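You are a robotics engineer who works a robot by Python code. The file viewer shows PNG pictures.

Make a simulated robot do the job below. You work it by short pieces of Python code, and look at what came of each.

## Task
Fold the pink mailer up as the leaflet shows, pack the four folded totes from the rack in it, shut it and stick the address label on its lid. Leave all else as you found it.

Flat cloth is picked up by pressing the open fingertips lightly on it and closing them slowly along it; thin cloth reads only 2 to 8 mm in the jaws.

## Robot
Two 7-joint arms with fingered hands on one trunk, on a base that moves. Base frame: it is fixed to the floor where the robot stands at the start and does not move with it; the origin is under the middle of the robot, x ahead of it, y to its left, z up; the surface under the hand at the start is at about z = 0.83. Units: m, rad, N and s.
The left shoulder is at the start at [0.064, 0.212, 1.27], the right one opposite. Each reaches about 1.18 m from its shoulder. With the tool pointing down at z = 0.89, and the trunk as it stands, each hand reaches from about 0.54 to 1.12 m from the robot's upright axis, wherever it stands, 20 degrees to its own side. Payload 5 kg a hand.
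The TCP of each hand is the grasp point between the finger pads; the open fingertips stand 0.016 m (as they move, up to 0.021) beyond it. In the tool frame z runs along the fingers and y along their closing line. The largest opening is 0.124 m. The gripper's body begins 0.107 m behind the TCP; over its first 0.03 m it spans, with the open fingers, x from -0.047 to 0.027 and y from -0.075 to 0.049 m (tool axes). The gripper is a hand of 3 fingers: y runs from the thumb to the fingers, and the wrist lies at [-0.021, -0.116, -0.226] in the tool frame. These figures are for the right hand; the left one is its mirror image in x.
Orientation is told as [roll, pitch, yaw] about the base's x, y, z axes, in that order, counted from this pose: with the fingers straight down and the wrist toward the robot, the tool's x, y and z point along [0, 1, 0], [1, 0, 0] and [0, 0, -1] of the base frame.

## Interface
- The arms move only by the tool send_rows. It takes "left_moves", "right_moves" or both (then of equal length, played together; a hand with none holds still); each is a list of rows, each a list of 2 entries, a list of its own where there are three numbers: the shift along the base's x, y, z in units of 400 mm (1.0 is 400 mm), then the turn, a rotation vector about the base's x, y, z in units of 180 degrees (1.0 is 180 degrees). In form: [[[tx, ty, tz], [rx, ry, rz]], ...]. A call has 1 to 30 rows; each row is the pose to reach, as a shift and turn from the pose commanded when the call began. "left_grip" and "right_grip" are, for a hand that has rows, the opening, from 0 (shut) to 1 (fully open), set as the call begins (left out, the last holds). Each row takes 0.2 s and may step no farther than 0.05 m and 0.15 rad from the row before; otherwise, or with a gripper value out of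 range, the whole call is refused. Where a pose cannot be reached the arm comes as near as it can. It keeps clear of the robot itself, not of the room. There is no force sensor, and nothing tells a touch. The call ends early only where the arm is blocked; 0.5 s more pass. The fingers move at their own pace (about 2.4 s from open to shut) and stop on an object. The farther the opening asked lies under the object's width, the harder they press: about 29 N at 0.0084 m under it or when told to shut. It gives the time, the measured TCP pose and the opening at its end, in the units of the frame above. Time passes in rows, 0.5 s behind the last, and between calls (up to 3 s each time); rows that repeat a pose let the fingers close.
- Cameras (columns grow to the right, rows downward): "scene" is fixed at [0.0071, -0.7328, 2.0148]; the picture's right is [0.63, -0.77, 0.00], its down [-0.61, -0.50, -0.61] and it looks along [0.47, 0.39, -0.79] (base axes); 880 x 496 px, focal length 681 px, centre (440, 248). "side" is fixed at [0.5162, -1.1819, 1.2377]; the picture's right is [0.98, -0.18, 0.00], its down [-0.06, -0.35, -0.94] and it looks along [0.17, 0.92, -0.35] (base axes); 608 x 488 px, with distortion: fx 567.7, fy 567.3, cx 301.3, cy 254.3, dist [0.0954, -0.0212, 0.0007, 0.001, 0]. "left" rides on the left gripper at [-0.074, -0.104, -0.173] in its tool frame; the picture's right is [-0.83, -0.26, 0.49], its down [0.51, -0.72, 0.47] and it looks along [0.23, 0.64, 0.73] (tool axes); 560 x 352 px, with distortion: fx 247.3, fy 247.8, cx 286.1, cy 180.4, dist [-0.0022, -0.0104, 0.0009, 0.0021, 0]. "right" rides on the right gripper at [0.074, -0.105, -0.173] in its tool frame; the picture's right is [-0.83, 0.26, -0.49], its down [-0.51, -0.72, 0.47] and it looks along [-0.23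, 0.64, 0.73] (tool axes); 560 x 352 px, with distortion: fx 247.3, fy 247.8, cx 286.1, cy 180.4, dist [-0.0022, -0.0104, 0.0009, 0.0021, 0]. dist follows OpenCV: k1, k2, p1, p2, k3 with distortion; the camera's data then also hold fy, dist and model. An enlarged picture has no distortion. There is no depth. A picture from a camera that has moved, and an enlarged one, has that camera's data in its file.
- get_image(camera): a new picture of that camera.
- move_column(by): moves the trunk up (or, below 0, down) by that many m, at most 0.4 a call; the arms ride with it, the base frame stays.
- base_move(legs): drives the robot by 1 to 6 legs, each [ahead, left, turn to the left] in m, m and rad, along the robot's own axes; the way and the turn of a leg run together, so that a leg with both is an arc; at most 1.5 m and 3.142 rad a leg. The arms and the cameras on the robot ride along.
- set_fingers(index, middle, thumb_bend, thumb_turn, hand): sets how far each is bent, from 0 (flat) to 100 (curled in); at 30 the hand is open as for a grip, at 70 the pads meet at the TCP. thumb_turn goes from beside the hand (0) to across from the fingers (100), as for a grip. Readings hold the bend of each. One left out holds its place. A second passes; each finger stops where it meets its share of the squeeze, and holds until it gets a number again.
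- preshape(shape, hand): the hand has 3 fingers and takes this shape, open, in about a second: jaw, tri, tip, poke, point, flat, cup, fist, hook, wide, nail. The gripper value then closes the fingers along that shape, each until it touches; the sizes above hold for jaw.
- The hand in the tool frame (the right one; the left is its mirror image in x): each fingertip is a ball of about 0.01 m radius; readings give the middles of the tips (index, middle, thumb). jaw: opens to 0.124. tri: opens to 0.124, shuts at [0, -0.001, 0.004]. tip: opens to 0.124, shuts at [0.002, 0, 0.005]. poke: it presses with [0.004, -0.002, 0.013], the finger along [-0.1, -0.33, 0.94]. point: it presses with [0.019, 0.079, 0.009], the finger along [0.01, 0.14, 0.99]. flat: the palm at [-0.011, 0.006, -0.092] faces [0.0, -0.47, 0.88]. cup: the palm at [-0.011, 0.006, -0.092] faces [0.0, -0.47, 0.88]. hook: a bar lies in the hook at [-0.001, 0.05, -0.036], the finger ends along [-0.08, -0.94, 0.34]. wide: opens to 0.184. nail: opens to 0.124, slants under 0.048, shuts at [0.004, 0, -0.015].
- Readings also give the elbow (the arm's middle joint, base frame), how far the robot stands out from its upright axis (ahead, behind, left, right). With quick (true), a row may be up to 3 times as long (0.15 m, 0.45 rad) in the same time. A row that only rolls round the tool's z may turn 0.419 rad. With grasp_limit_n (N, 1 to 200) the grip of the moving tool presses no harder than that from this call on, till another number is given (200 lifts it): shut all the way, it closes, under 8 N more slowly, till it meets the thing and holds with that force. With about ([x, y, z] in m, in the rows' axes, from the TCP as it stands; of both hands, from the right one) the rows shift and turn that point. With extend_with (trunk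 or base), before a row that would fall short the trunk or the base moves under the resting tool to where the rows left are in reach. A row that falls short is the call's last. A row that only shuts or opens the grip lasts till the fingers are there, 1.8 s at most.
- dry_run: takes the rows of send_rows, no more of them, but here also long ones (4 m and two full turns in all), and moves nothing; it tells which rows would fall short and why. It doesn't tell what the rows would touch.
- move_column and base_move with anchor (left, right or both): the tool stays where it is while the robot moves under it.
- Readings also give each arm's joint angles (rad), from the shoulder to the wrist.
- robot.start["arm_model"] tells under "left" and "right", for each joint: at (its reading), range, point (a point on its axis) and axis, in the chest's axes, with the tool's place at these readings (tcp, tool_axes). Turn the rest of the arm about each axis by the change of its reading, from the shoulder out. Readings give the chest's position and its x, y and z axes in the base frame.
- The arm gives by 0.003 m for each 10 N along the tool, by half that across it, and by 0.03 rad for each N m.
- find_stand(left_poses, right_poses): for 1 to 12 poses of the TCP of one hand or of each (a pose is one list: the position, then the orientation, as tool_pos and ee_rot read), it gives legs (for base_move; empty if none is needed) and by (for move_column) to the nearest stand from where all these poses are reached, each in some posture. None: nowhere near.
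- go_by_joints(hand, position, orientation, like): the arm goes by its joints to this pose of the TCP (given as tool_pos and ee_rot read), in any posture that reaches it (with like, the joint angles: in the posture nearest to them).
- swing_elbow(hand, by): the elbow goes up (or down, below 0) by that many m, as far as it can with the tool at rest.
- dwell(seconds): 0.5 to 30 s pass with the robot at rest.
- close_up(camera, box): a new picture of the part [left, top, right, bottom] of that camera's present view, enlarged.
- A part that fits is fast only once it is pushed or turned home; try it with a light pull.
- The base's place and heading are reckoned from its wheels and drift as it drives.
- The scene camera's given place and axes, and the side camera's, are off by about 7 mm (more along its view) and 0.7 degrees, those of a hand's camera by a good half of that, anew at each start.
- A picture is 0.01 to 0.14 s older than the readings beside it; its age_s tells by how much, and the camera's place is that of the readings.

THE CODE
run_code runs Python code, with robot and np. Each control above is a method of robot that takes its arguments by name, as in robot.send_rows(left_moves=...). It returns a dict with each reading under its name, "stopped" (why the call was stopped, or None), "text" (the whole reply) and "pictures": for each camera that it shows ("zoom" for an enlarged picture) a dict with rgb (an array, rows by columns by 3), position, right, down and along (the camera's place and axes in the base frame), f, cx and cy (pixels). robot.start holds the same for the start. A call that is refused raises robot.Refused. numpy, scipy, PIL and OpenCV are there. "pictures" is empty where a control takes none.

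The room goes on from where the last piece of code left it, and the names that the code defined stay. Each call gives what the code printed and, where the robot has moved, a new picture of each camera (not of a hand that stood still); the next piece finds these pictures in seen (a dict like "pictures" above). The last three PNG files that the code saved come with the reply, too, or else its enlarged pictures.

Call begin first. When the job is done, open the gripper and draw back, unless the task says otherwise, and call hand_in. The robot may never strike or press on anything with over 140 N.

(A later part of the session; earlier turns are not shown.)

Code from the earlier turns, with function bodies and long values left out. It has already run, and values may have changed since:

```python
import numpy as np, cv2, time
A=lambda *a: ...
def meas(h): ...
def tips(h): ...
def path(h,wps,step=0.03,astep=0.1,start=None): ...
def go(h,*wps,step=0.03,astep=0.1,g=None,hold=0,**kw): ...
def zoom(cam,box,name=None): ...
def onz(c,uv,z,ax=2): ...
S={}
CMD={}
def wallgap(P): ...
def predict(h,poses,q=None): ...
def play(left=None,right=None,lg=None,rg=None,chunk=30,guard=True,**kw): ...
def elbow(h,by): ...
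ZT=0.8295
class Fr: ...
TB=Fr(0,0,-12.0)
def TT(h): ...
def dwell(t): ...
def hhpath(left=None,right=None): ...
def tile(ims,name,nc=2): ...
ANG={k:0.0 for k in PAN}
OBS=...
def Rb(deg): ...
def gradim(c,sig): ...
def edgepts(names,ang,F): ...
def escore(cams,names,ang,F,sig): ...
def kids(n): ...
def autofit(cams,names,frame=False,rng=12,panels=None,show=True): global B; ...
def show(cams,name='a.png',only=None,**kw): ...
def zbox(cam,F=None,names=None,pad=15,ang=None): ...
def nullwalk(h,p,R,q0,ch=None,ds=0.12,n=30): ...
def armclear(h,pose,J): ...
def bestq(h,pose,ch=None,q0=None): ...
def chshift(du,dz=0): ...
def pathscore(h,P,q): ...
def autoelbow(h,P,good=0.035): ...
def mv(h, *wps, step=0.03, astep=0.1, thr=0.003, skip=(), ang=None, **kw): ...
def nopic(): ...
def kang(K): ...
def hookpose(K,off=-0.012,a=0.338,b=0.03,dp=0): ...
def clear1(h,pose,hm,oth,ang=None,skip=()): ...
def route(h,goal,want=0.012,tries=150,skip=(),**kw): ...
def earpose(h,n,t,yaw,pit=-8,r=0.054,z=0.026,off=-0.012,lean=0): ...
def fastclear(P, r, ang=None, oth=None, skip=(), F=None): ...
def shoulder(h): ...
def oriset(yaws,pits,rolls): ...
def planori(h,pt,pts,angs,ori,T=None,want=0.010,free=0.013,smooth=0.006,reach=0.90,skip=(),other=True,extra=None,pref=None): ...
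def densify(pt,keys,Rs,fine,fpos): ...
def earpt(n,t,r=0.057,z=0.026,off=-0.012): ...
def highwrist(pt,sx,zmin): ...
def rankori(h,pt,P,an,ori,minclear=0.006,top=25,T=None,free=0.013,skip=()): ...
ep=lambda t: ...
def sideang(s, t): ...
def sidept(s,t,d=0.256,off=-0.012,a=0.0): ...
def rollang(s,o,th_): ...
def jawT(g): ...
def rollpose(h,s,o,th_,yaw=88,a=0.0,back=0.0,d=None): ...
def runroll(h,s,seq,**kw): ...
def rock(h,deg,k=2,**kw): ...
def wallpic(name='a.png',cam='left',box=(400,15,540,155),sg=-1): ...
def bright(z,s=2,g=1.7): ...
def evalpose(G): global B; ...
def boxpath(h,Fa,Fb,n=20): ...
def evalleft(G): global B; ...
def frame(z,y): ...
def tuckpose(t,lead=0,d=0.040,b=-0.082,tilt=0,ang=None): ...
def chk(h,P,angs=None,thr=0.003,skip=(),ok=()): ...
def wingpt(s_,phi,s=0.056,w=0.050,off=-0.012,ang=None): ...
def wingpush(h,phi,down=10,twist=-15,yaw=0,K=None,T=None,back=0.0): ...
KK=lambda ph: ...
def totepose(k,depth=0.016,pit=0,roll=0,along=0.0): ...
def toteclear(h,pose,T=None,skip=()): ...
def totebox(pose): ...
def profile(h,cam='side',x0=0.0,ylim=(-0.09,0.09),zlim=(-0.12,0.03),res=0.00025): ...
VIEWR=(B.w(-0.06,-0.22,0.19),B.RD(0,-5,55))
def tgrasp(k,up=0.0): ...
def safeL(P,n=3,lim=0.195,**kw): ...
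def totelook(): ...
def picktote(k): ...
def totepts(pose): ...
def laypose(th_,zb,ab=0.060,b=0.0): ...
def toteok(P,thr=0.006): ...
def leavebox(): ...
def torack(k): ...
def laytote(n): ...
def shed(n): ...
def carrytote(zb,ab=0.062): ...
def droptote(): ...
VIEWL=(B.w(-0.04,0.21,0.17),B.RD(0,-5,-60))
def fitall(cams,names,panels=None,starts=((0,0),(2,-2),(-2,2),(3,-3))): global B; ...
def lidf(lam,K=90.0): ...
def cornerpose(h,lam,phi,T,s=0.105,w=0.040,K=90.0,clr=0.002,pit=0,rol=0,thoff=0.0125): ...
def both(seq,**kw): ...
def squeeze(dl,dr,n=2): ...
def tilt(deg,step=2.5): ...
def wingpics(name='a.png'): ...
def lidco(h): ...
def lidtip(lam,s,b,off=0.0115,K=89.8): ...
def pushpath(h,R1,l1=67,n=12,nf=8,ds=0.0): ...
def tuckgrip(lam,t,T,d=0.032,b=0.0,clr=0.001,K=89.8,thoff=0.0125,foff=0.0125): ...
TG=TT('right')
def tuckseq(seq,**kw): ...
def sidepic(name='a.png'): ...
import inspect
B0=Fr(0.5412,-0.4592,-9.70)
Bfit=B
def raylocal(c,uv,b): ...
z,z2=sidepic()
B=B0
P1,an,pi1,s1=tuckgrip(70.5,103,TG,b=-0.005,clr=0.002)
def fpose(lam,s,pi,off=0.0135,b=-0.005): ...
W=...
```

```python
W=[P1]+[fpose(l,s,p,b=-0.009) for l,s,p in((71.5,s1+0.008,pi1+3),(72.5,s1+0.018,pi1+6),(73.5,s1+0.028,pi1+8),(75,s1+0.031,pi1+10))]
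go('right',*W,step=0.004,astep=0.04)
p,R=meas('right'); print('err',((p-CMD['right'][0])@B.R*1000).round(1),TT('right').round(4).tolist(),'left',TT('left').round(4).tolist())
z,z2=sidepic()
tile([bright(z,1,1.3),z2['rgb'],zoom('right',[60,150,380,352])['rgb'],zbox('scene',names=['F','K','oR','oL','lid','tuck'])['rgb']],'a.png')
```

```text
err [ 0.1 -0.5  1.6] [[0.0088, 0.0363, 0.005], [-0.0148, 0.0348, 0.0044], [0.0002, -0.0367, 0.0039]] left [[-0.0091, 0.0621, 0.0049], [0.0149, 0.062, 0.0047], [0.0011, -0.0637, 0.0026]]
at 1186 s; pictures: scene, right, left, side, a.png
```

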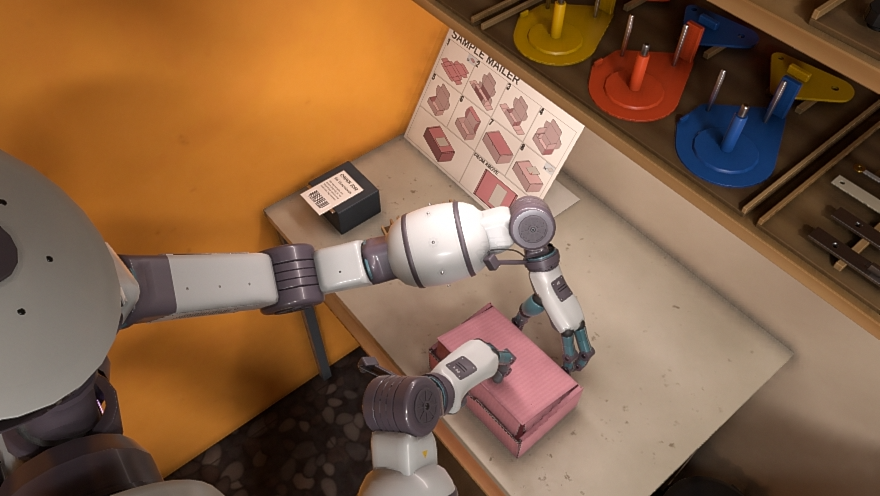

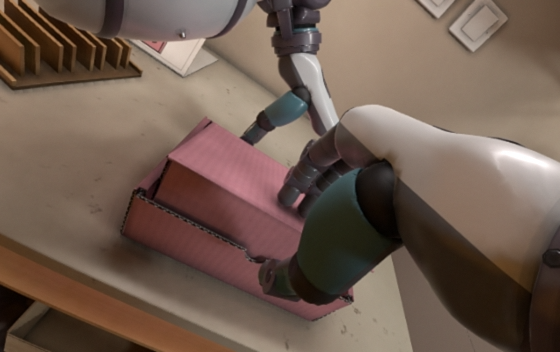

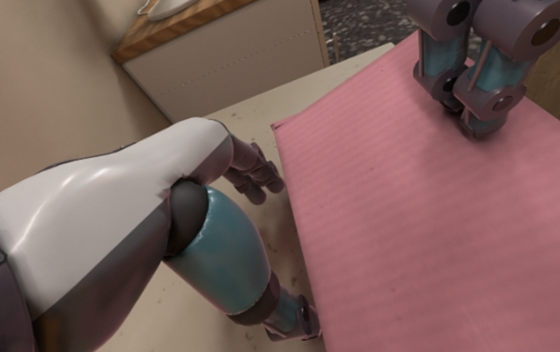

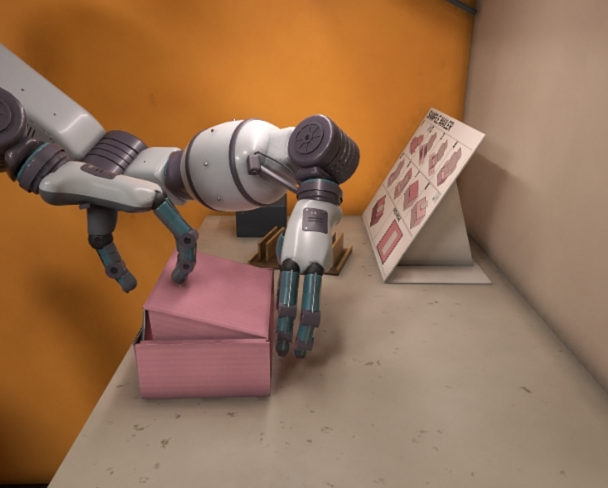

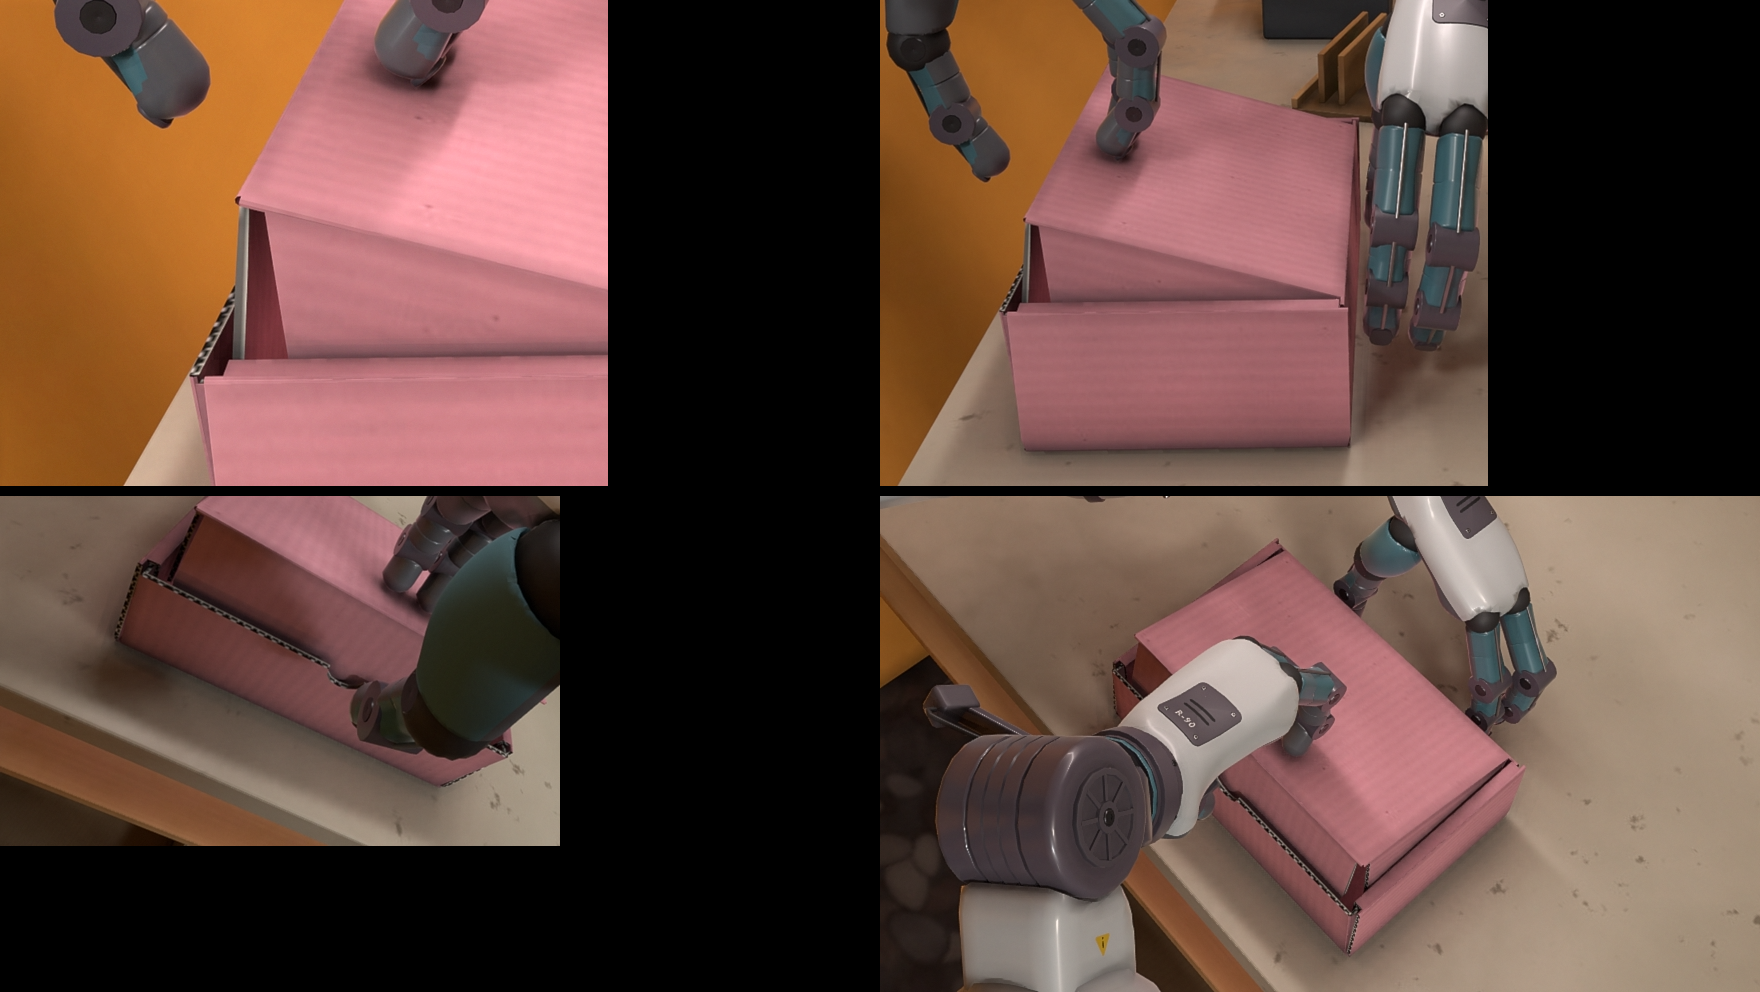

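```python
o=B0.w(-0.003,0,0); B=Fr(o[0],o[1],-9.7)
print([B.l(t).round(4) for t in tips('right')])
an,oo,sx,wx,bx=lidf(75,89.8); m=(tips('right')[0]+tips('right')[1])/2; s2=float((m-oo)@sx); print(s2,(m-oo)@wx,(m-oo)@bx)
for l,pp in((79,-13),(83,-11),(86,-9),(88,-8)):
    go('right',fpose(l,s2,pp,b=-0.009),step=0.003,astep=0.03)
    p,R=meas('right'); e=((p-CMD['right'][0])@B.R*1000); print(l,'err',e.round(1),TT('right')[:,1:].round(4).ravel())
    if e[2]>5: break
z,z2=sidepic()
tile([bright(z,1,1.3),z2['rgb'],zoom('right',[60,150,380,352])['rgb'],zbox('scene',names=['F','K','oR','oL','lid','tuck'])['rgb']],'a.png')
```

```text
[array([-0.042 ,  0.0031,  0.123 ]), array([-0.0437, -0.0205,  0.1233]), array([-0.113 , -0.0052,  0.106 ])]
0.12763639052283565 -0.016175735505185904 -0.008659964327414565
79 err [-0.9  0.7  0.9] [ 0.0363  0.005   0.0364  0.0053 -0.0367  0.0039]
83 err [-0.3 -1.1  0. ] [ 0.0363  0.005   0.0354  0.004  -0.0367  0.0039]
86 err [0.5 0.5 1.2] [ 0.0363  0.005   0.0344  0.0053 -0.0367  0.0039]
88 err [0.4 0.1 1. ] [ 0.0363  0.005   0.0344  0.0051 -0.0367  0.0039]
at 1190 s; pictures: scene, right, side, a.png
```

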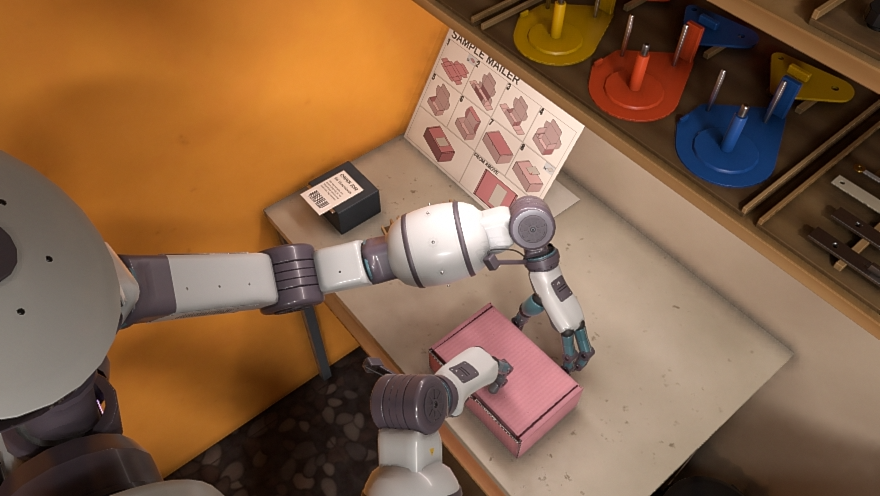

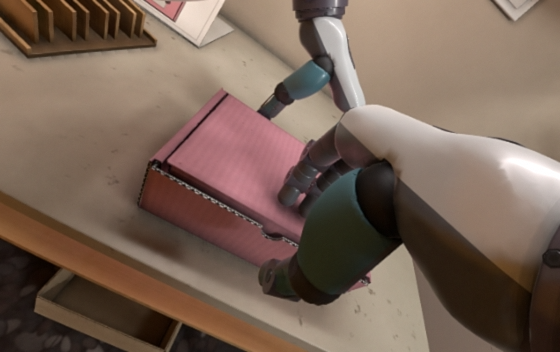

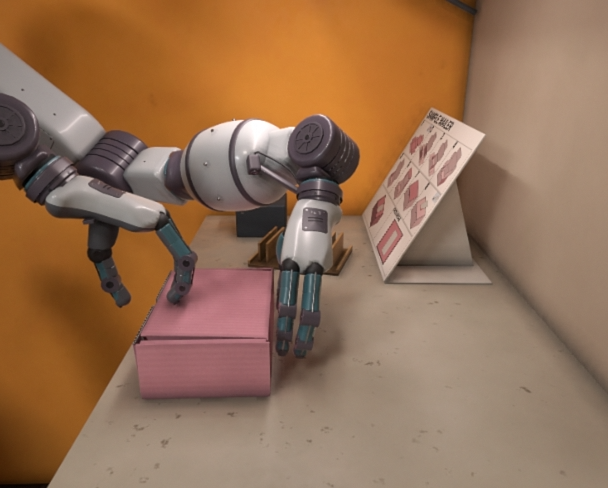

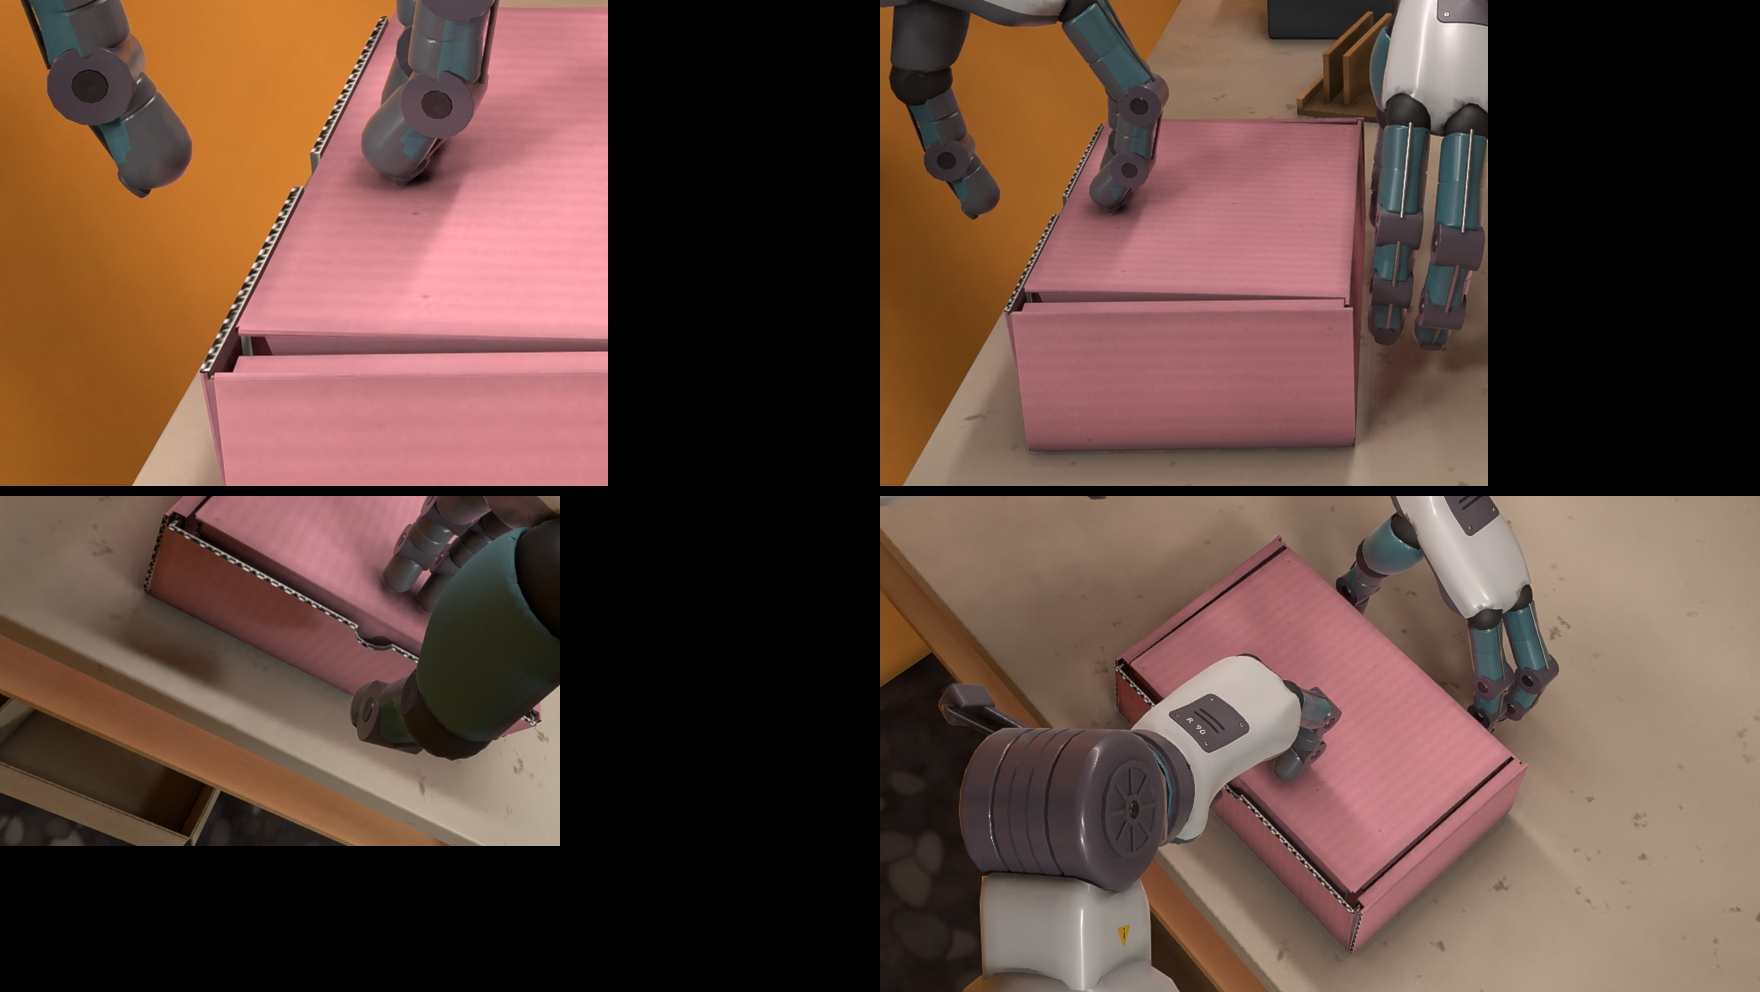

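```python
for l in (89.5,90.5,91.5,92.5,93.3):
    go('right',fpose(l,s2,-8,b=-0.009),step=0.002,astep=0.03)
    p,R=meas('right'); e=((p-CMD['right'][0])@B.R*1000); print(l,'err',e.round(1),TT('right')[:,1:].round(4).ravel(),[round(float(B.l(t)[2]),4) for t in tips('right')])
    if e[2]>3.0 or TT('right')[:2,2].mean()<0.002: break
z,z2=sidepic()
tile([bright(z,1,1.3),z2['rgb'],zoom('right',[60,150,380,352])['rgb'],zbox('scene',names=['F','K','oR','oL','lid','tuck'])['rgb']],'a.png')
```

```text
89.5 err [0.4 0.2 0.8] [ 0.0363  0.005   0.0354  0.005  -0.0367  0.0039] [0.0901, 0.0901, 0.0806]
90.5 err [-0.4 -1.8  0.6] [ 0.0363  0.005   0.0364  0.0049 -0.0367  0.0039] [0.0877, 0.088, 0.0782]
91.5 err [-1.2 -0.8  1.1] [ 0.0363  0.005   0.0361  0.0055 -0.0367  0.0039] [0.0859, 0.0855, 0.0764]
92.5 err [0.1 0.7 0.5] [ 0.0363  0.005   0.0364  0.0038 -0.0367  0.0039] [0.0831, 0.0845, 0.0736]
93.3 err [-0.3  1.1  2.6] [ 0.0361  0.0049  0.0358  0.0037 -0.0367  0.0039] [0.0836, 0.0849, 0.0738]
at 1193 s; pictures: scene, right, side, a.png
```

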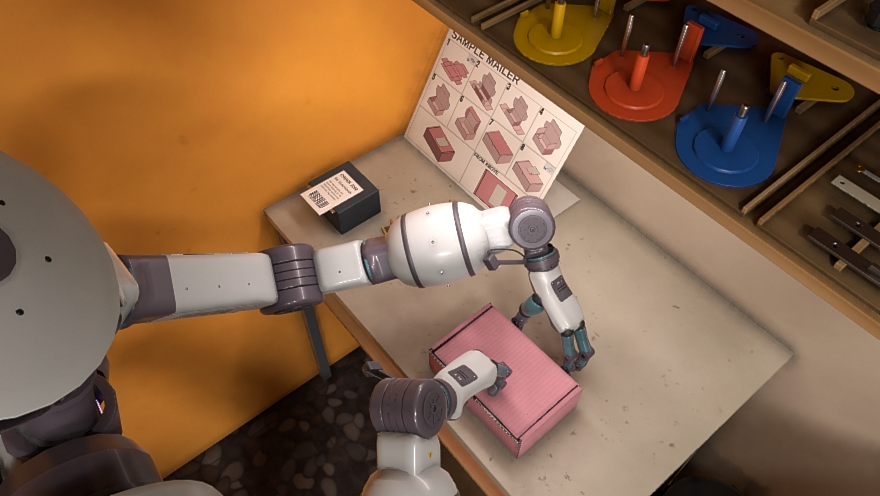

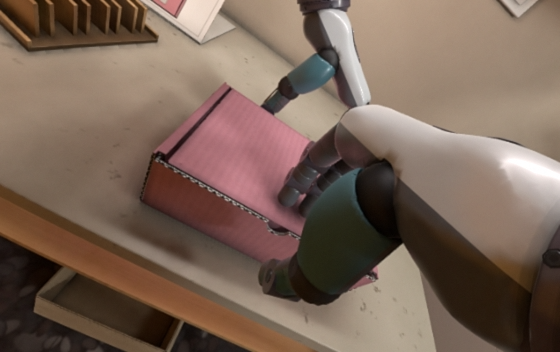

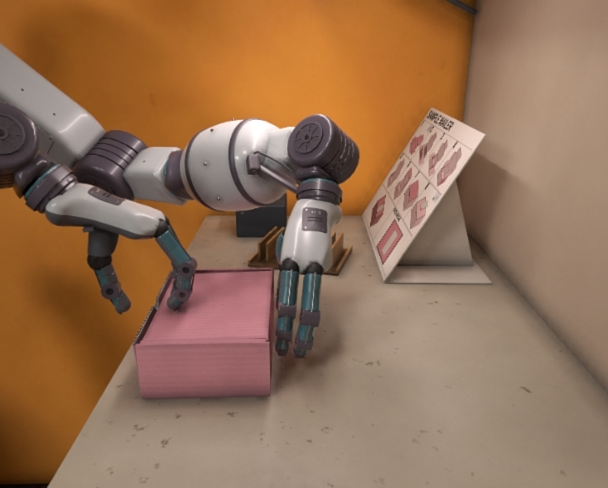

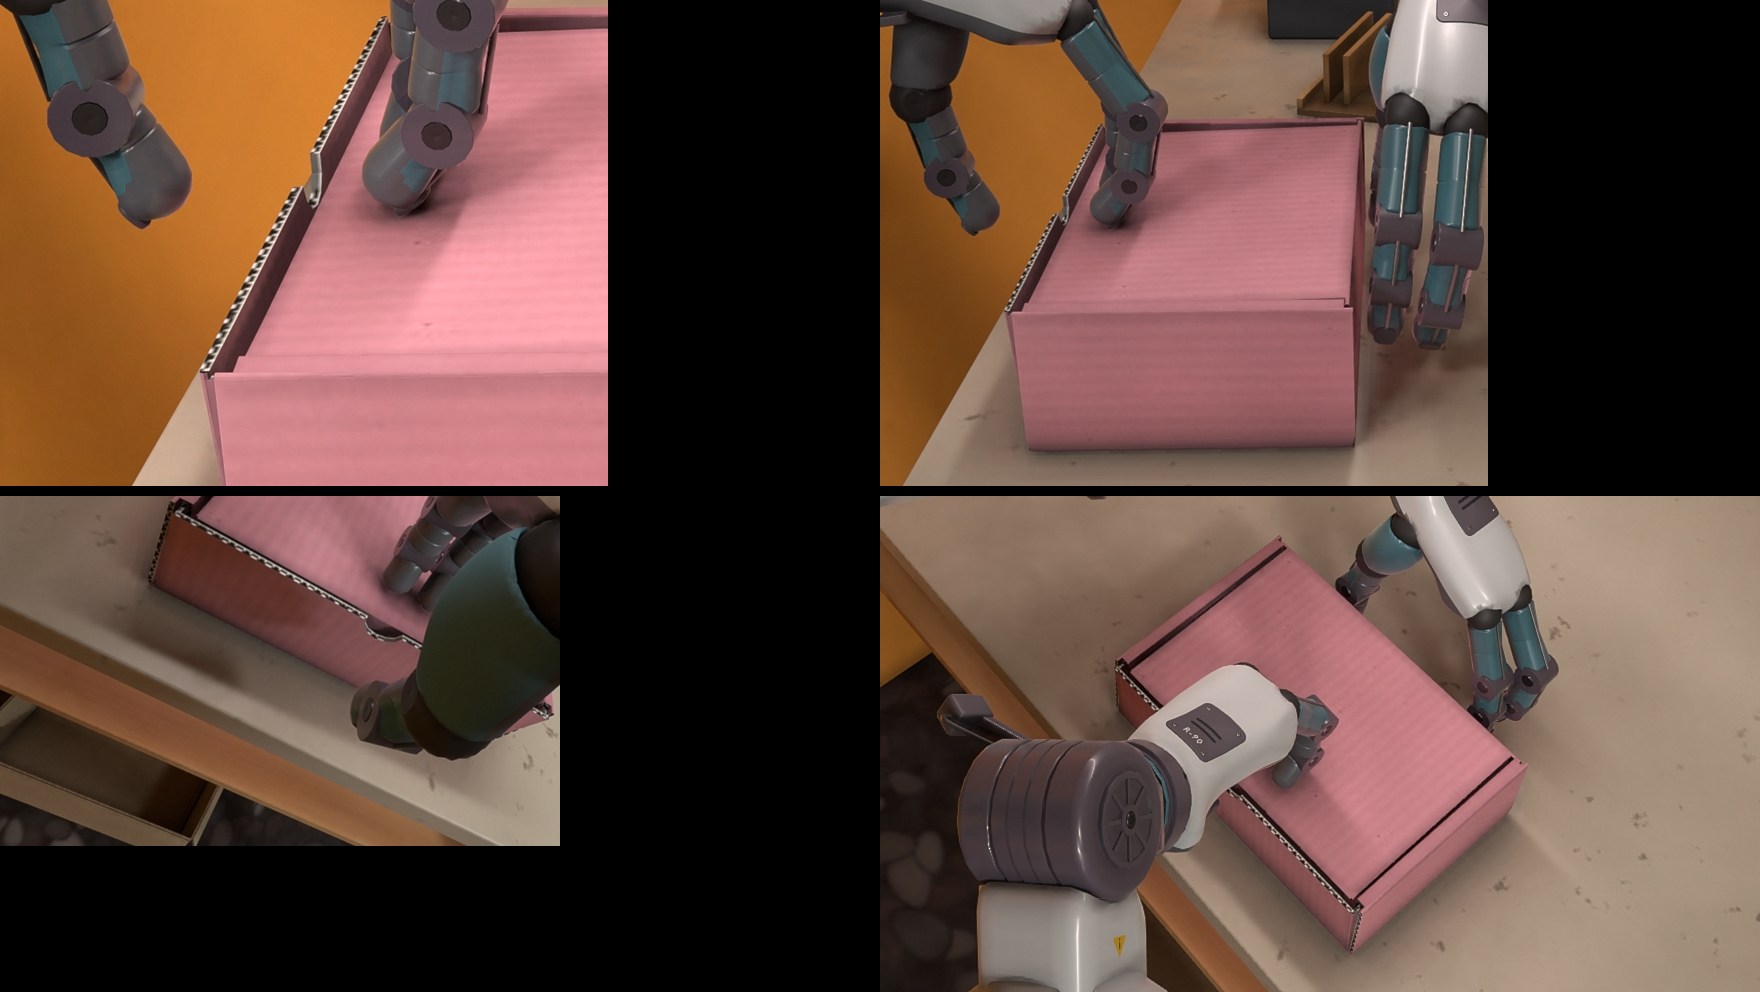

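```python
p,R=CMD['right']
go('right',(p+A(0,0,0.012),R),step=0.002)
go('right',(p+A(0,0,0.06),R),step=0.01)
dwell(2)
z,z2=sidepic()
tile([bright(z,1,1.3),z2['rgb'],zoom('right',[60,150,380,352])['rgb'],zbox('scene',names=['F','K','oR','oL','lid','tuck'])['rgb']],'a.png')
```

```text
at 1199 s; pictures: scene, right, side, a.png
```

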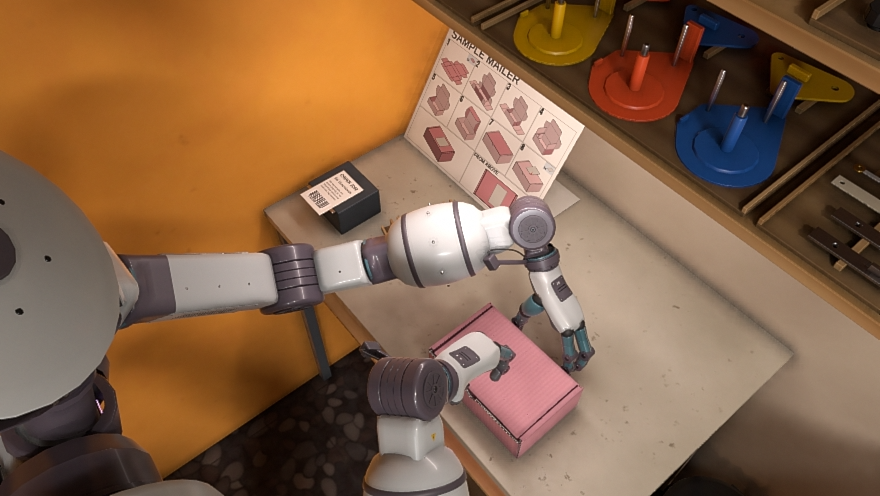

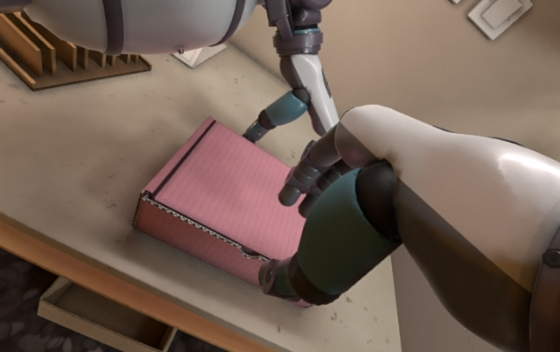

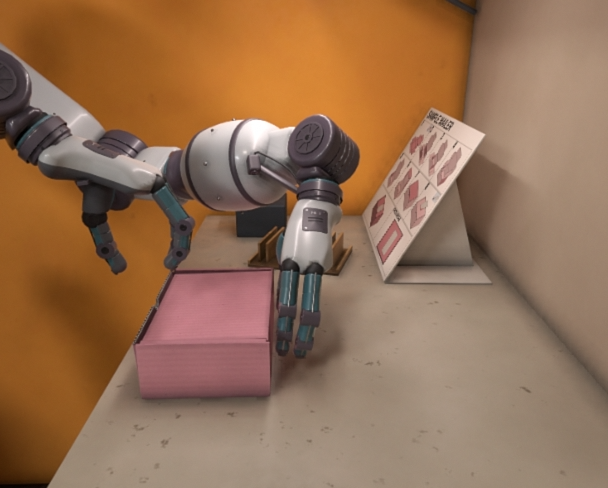

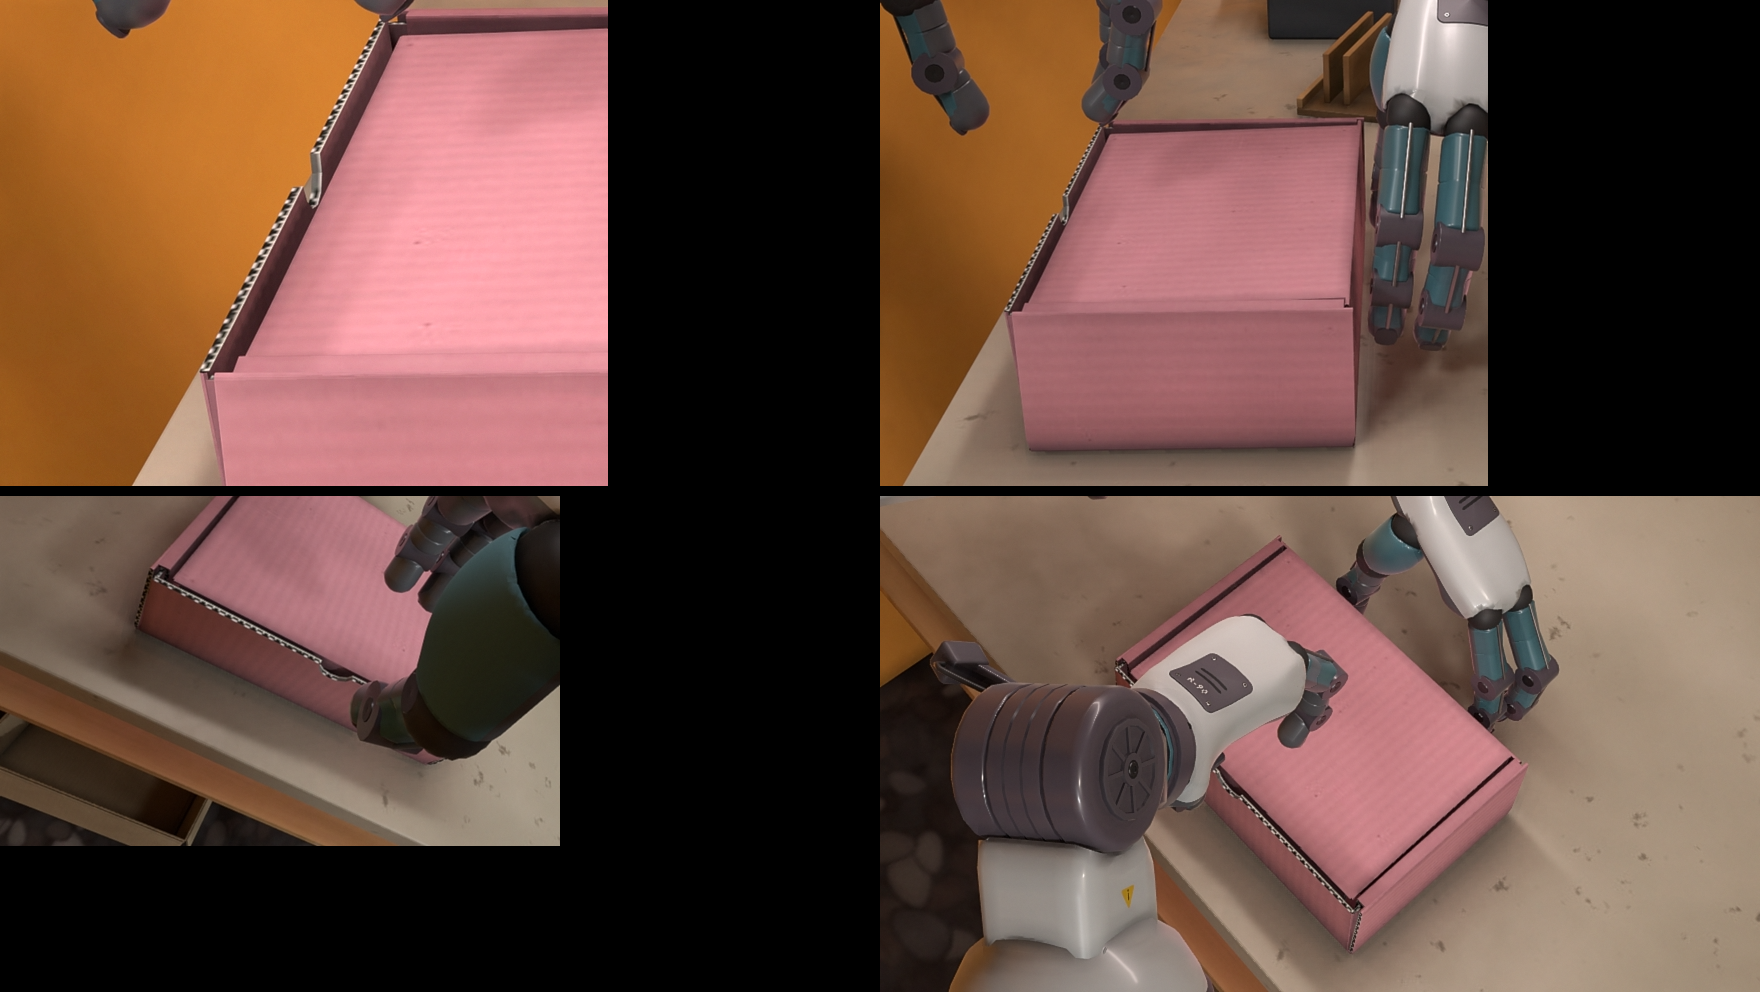

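```python
z1=zoom('scene',[275,150,405,245]); z2=zoom('scene',[460,140,580,215]); z3=zoom('side',[200,180,320,260])
tile([z1['rgb'],z2['rgb'],z3['rgb']],'a.png',2)
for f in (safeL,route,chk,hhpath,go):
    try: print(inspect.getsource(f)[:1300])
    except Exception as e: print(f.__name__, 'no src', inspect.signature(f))
```

```text
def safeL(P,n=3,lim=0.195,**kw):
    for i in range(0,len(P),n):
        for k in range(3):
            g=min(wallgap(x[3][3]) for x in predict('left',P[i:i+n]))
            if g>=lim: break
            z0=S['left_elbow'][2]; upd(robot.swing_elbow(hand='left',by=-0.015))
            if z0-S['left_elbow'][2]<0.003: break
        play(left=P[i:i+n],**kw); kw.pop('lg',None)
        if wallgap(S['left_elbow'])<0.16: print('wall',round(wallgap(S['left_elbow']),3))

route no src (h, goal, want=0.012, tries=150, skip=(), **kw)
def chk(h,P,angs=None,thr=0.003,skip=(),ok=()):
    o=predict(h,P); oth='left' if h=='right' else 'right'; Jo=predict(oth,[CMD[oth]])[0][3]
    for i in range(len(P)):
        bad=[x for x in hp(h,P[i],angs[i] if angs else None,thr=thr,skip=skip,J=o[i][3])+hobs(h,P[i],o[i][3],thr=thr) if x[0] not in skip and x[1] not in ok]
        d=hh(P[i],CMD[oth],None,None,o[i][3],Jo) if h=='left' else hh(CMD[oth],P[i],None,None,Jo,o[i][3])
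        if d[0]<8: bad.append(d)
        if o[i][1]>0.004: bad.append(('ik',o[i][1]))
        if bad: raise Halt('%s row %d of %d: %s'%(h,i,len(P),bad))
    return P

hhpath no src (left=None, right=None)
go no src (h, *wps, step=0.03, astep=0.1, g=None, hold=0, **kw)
at 1199 s; pictures: a.png
```

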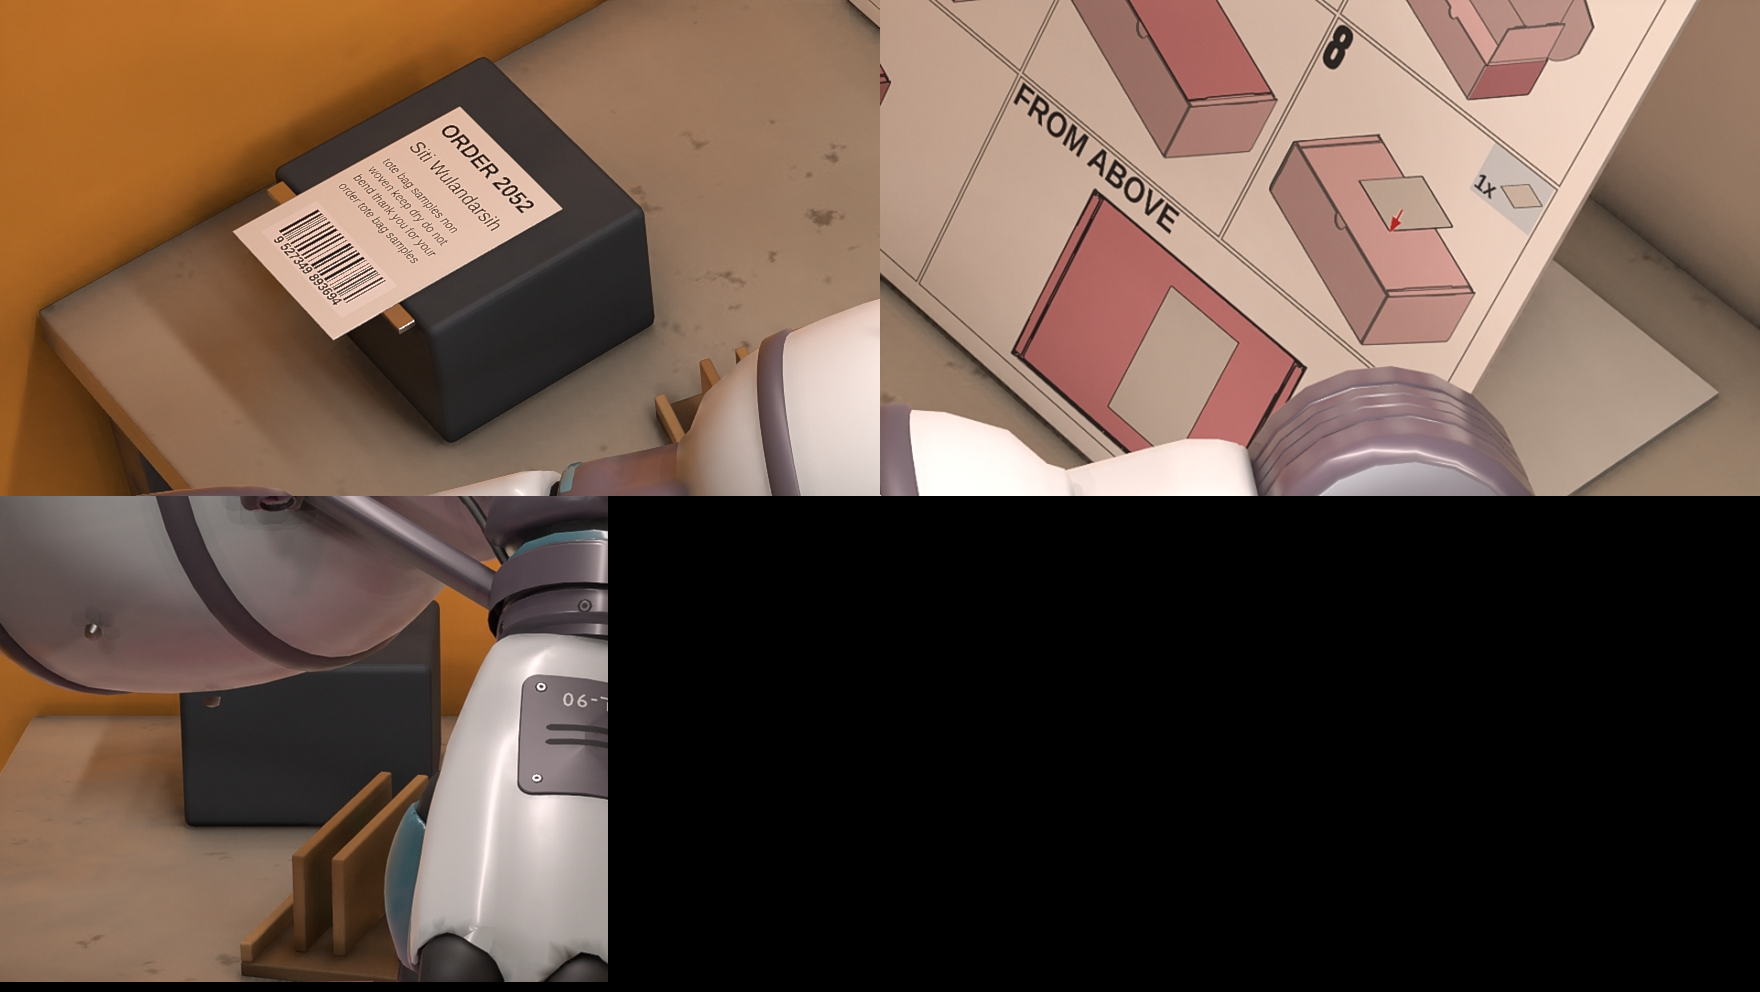

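```python
ANG.update(lid=92.3,tuck=90,wL=90,wR=90)
def desc(P): return TB.l(P[0]).round(3), (TB.R.T@P[1]).round(2).T.tolist()
print('VL',desc(VIEWL)); print('VR',desc(VIEWR)); print('L',desc(CMD['left'])); print('R',desc(CMD['right']))
print(OBS)
p,R=CMD['left']
P=path('left',(p+B.R@A(0.012,0,0),R),(p+B.R@A(0.02,0,0.09),R),step=0.02) if False else None
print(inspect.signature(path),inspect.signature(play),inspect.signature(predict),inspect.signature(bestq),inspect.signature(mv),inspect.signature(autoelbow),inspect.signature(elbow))
print(S['left_elbow'],TB.l(S['left_elbow']),TB.l(S['right_elbow']))
print({k:(np.round(v,3).tolist() if not isinstance(v,(str,dict,type(None))) else '..') for k,v in S.items() if k not in('pictures','text')})
```

```text
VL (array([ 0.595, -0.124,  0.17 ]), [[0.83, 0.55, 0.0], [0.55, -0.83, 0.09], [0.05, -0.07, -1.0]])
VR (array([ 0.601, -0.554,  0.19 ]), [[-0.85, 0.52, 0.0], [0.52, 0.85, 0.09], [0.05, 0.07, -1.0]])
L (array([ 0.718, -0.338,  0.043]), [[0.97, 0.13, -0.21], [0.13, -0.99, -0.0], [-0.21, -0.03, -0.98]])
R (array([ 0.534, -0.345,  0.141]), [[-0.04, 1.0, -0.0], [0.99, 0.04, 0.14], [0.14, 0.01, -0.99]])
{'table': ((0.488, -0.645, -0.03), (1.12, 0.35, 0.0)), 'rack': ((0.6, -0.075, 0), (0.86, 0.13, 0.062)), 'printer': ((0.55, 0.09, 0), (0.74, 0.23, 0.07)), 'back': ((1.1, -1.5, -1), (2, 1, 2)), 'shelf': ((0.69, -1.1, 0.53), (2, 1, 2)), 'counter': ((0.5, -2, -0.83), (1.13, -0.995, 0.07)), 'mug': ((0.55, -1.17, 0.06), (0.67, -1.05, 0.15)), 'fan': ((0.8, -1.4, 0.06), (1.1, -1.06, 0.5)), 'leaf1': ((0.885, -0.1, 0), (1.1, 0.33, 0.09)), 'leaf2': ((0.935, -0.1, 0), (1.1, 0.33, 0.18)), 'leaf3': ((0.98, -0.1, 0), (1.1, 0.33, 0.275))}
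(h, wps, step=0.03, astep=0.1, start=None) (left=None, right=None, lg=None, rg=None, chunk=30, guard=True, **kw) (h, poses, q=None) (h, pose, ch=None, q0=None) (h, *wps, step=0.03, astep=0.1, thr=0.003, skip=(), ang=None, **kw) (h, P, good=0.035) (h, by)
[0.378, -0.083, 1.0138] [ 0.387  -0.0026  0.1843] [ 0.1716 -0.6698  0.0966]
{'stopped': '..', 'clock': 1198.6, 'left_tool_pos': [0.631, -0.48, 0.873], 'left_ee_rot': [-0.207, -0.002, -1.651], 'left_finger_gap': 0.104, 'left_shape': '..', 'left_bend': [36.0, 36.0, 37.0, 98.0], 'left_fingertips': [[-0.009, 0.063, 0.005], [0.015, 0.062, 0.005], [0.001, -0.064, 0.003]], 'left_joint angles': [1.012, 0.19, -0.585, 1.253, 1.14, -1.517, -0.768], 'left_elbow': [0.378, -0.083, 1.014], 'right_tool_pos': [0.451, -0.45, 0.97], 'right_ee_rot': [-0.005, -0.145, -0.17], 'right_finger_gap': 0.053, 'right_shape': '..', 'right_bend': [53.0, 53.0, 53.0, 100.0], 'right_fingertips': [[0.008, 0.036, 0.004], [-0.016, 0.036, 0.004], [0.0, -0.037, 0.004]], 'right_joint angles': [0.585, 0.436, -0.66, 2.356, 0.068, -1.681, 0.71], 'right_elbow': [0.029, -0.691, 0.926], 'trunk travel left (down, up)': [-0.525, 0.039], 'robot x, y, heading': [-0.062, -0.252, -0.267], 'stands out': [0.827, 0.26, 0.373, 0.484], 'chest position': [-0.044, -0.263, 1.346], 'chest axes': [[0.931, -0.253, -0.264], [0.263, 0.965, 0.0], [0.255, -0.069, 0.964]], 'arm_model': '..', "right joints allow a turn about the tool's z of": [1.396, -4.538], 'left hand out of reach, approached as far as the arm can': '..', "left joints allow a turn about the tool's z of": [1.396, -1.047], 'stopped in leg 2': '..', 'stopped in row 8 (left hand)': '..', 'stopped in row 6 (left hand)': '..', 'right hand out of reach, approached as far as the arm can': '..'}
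at 1199 s; pictures: none, as the robot has not moved
```

```python
p,R=CMD['right']
PR=chk('right',path('right',[(p+A(0,0,0.03),R),(TB.w(0.56,-0.50,0.19),TB.RD(0,-6,10))]))
play(right=PR)
p,R=CMD['left']
PL=chk('left',path('left',[(p+B.R@A(0.012,0,0),R),(p+B.R@A(0.018,0,0.075),R),(TB.w(0.68,-0.25,0.15),R),VIEWL],step=0.025))
safeL(PL)
print(TB.l(S['left_elbow']),wallgap(S['left_elbow']))
z1=zoom('side',[190,170,330,270]); z2=zoom('scene',[445,150,545,225]); z3=zoom('scene',[410,285,600,465])
tile([z1['rgb'],z2['rgb'],z3['rgb']],'a.png',2)
```

```text
[0.2172 0.1445 0.1138] 0.19672880000000004
at 1209 s; pictures: scene, right, left, side, a.png
```

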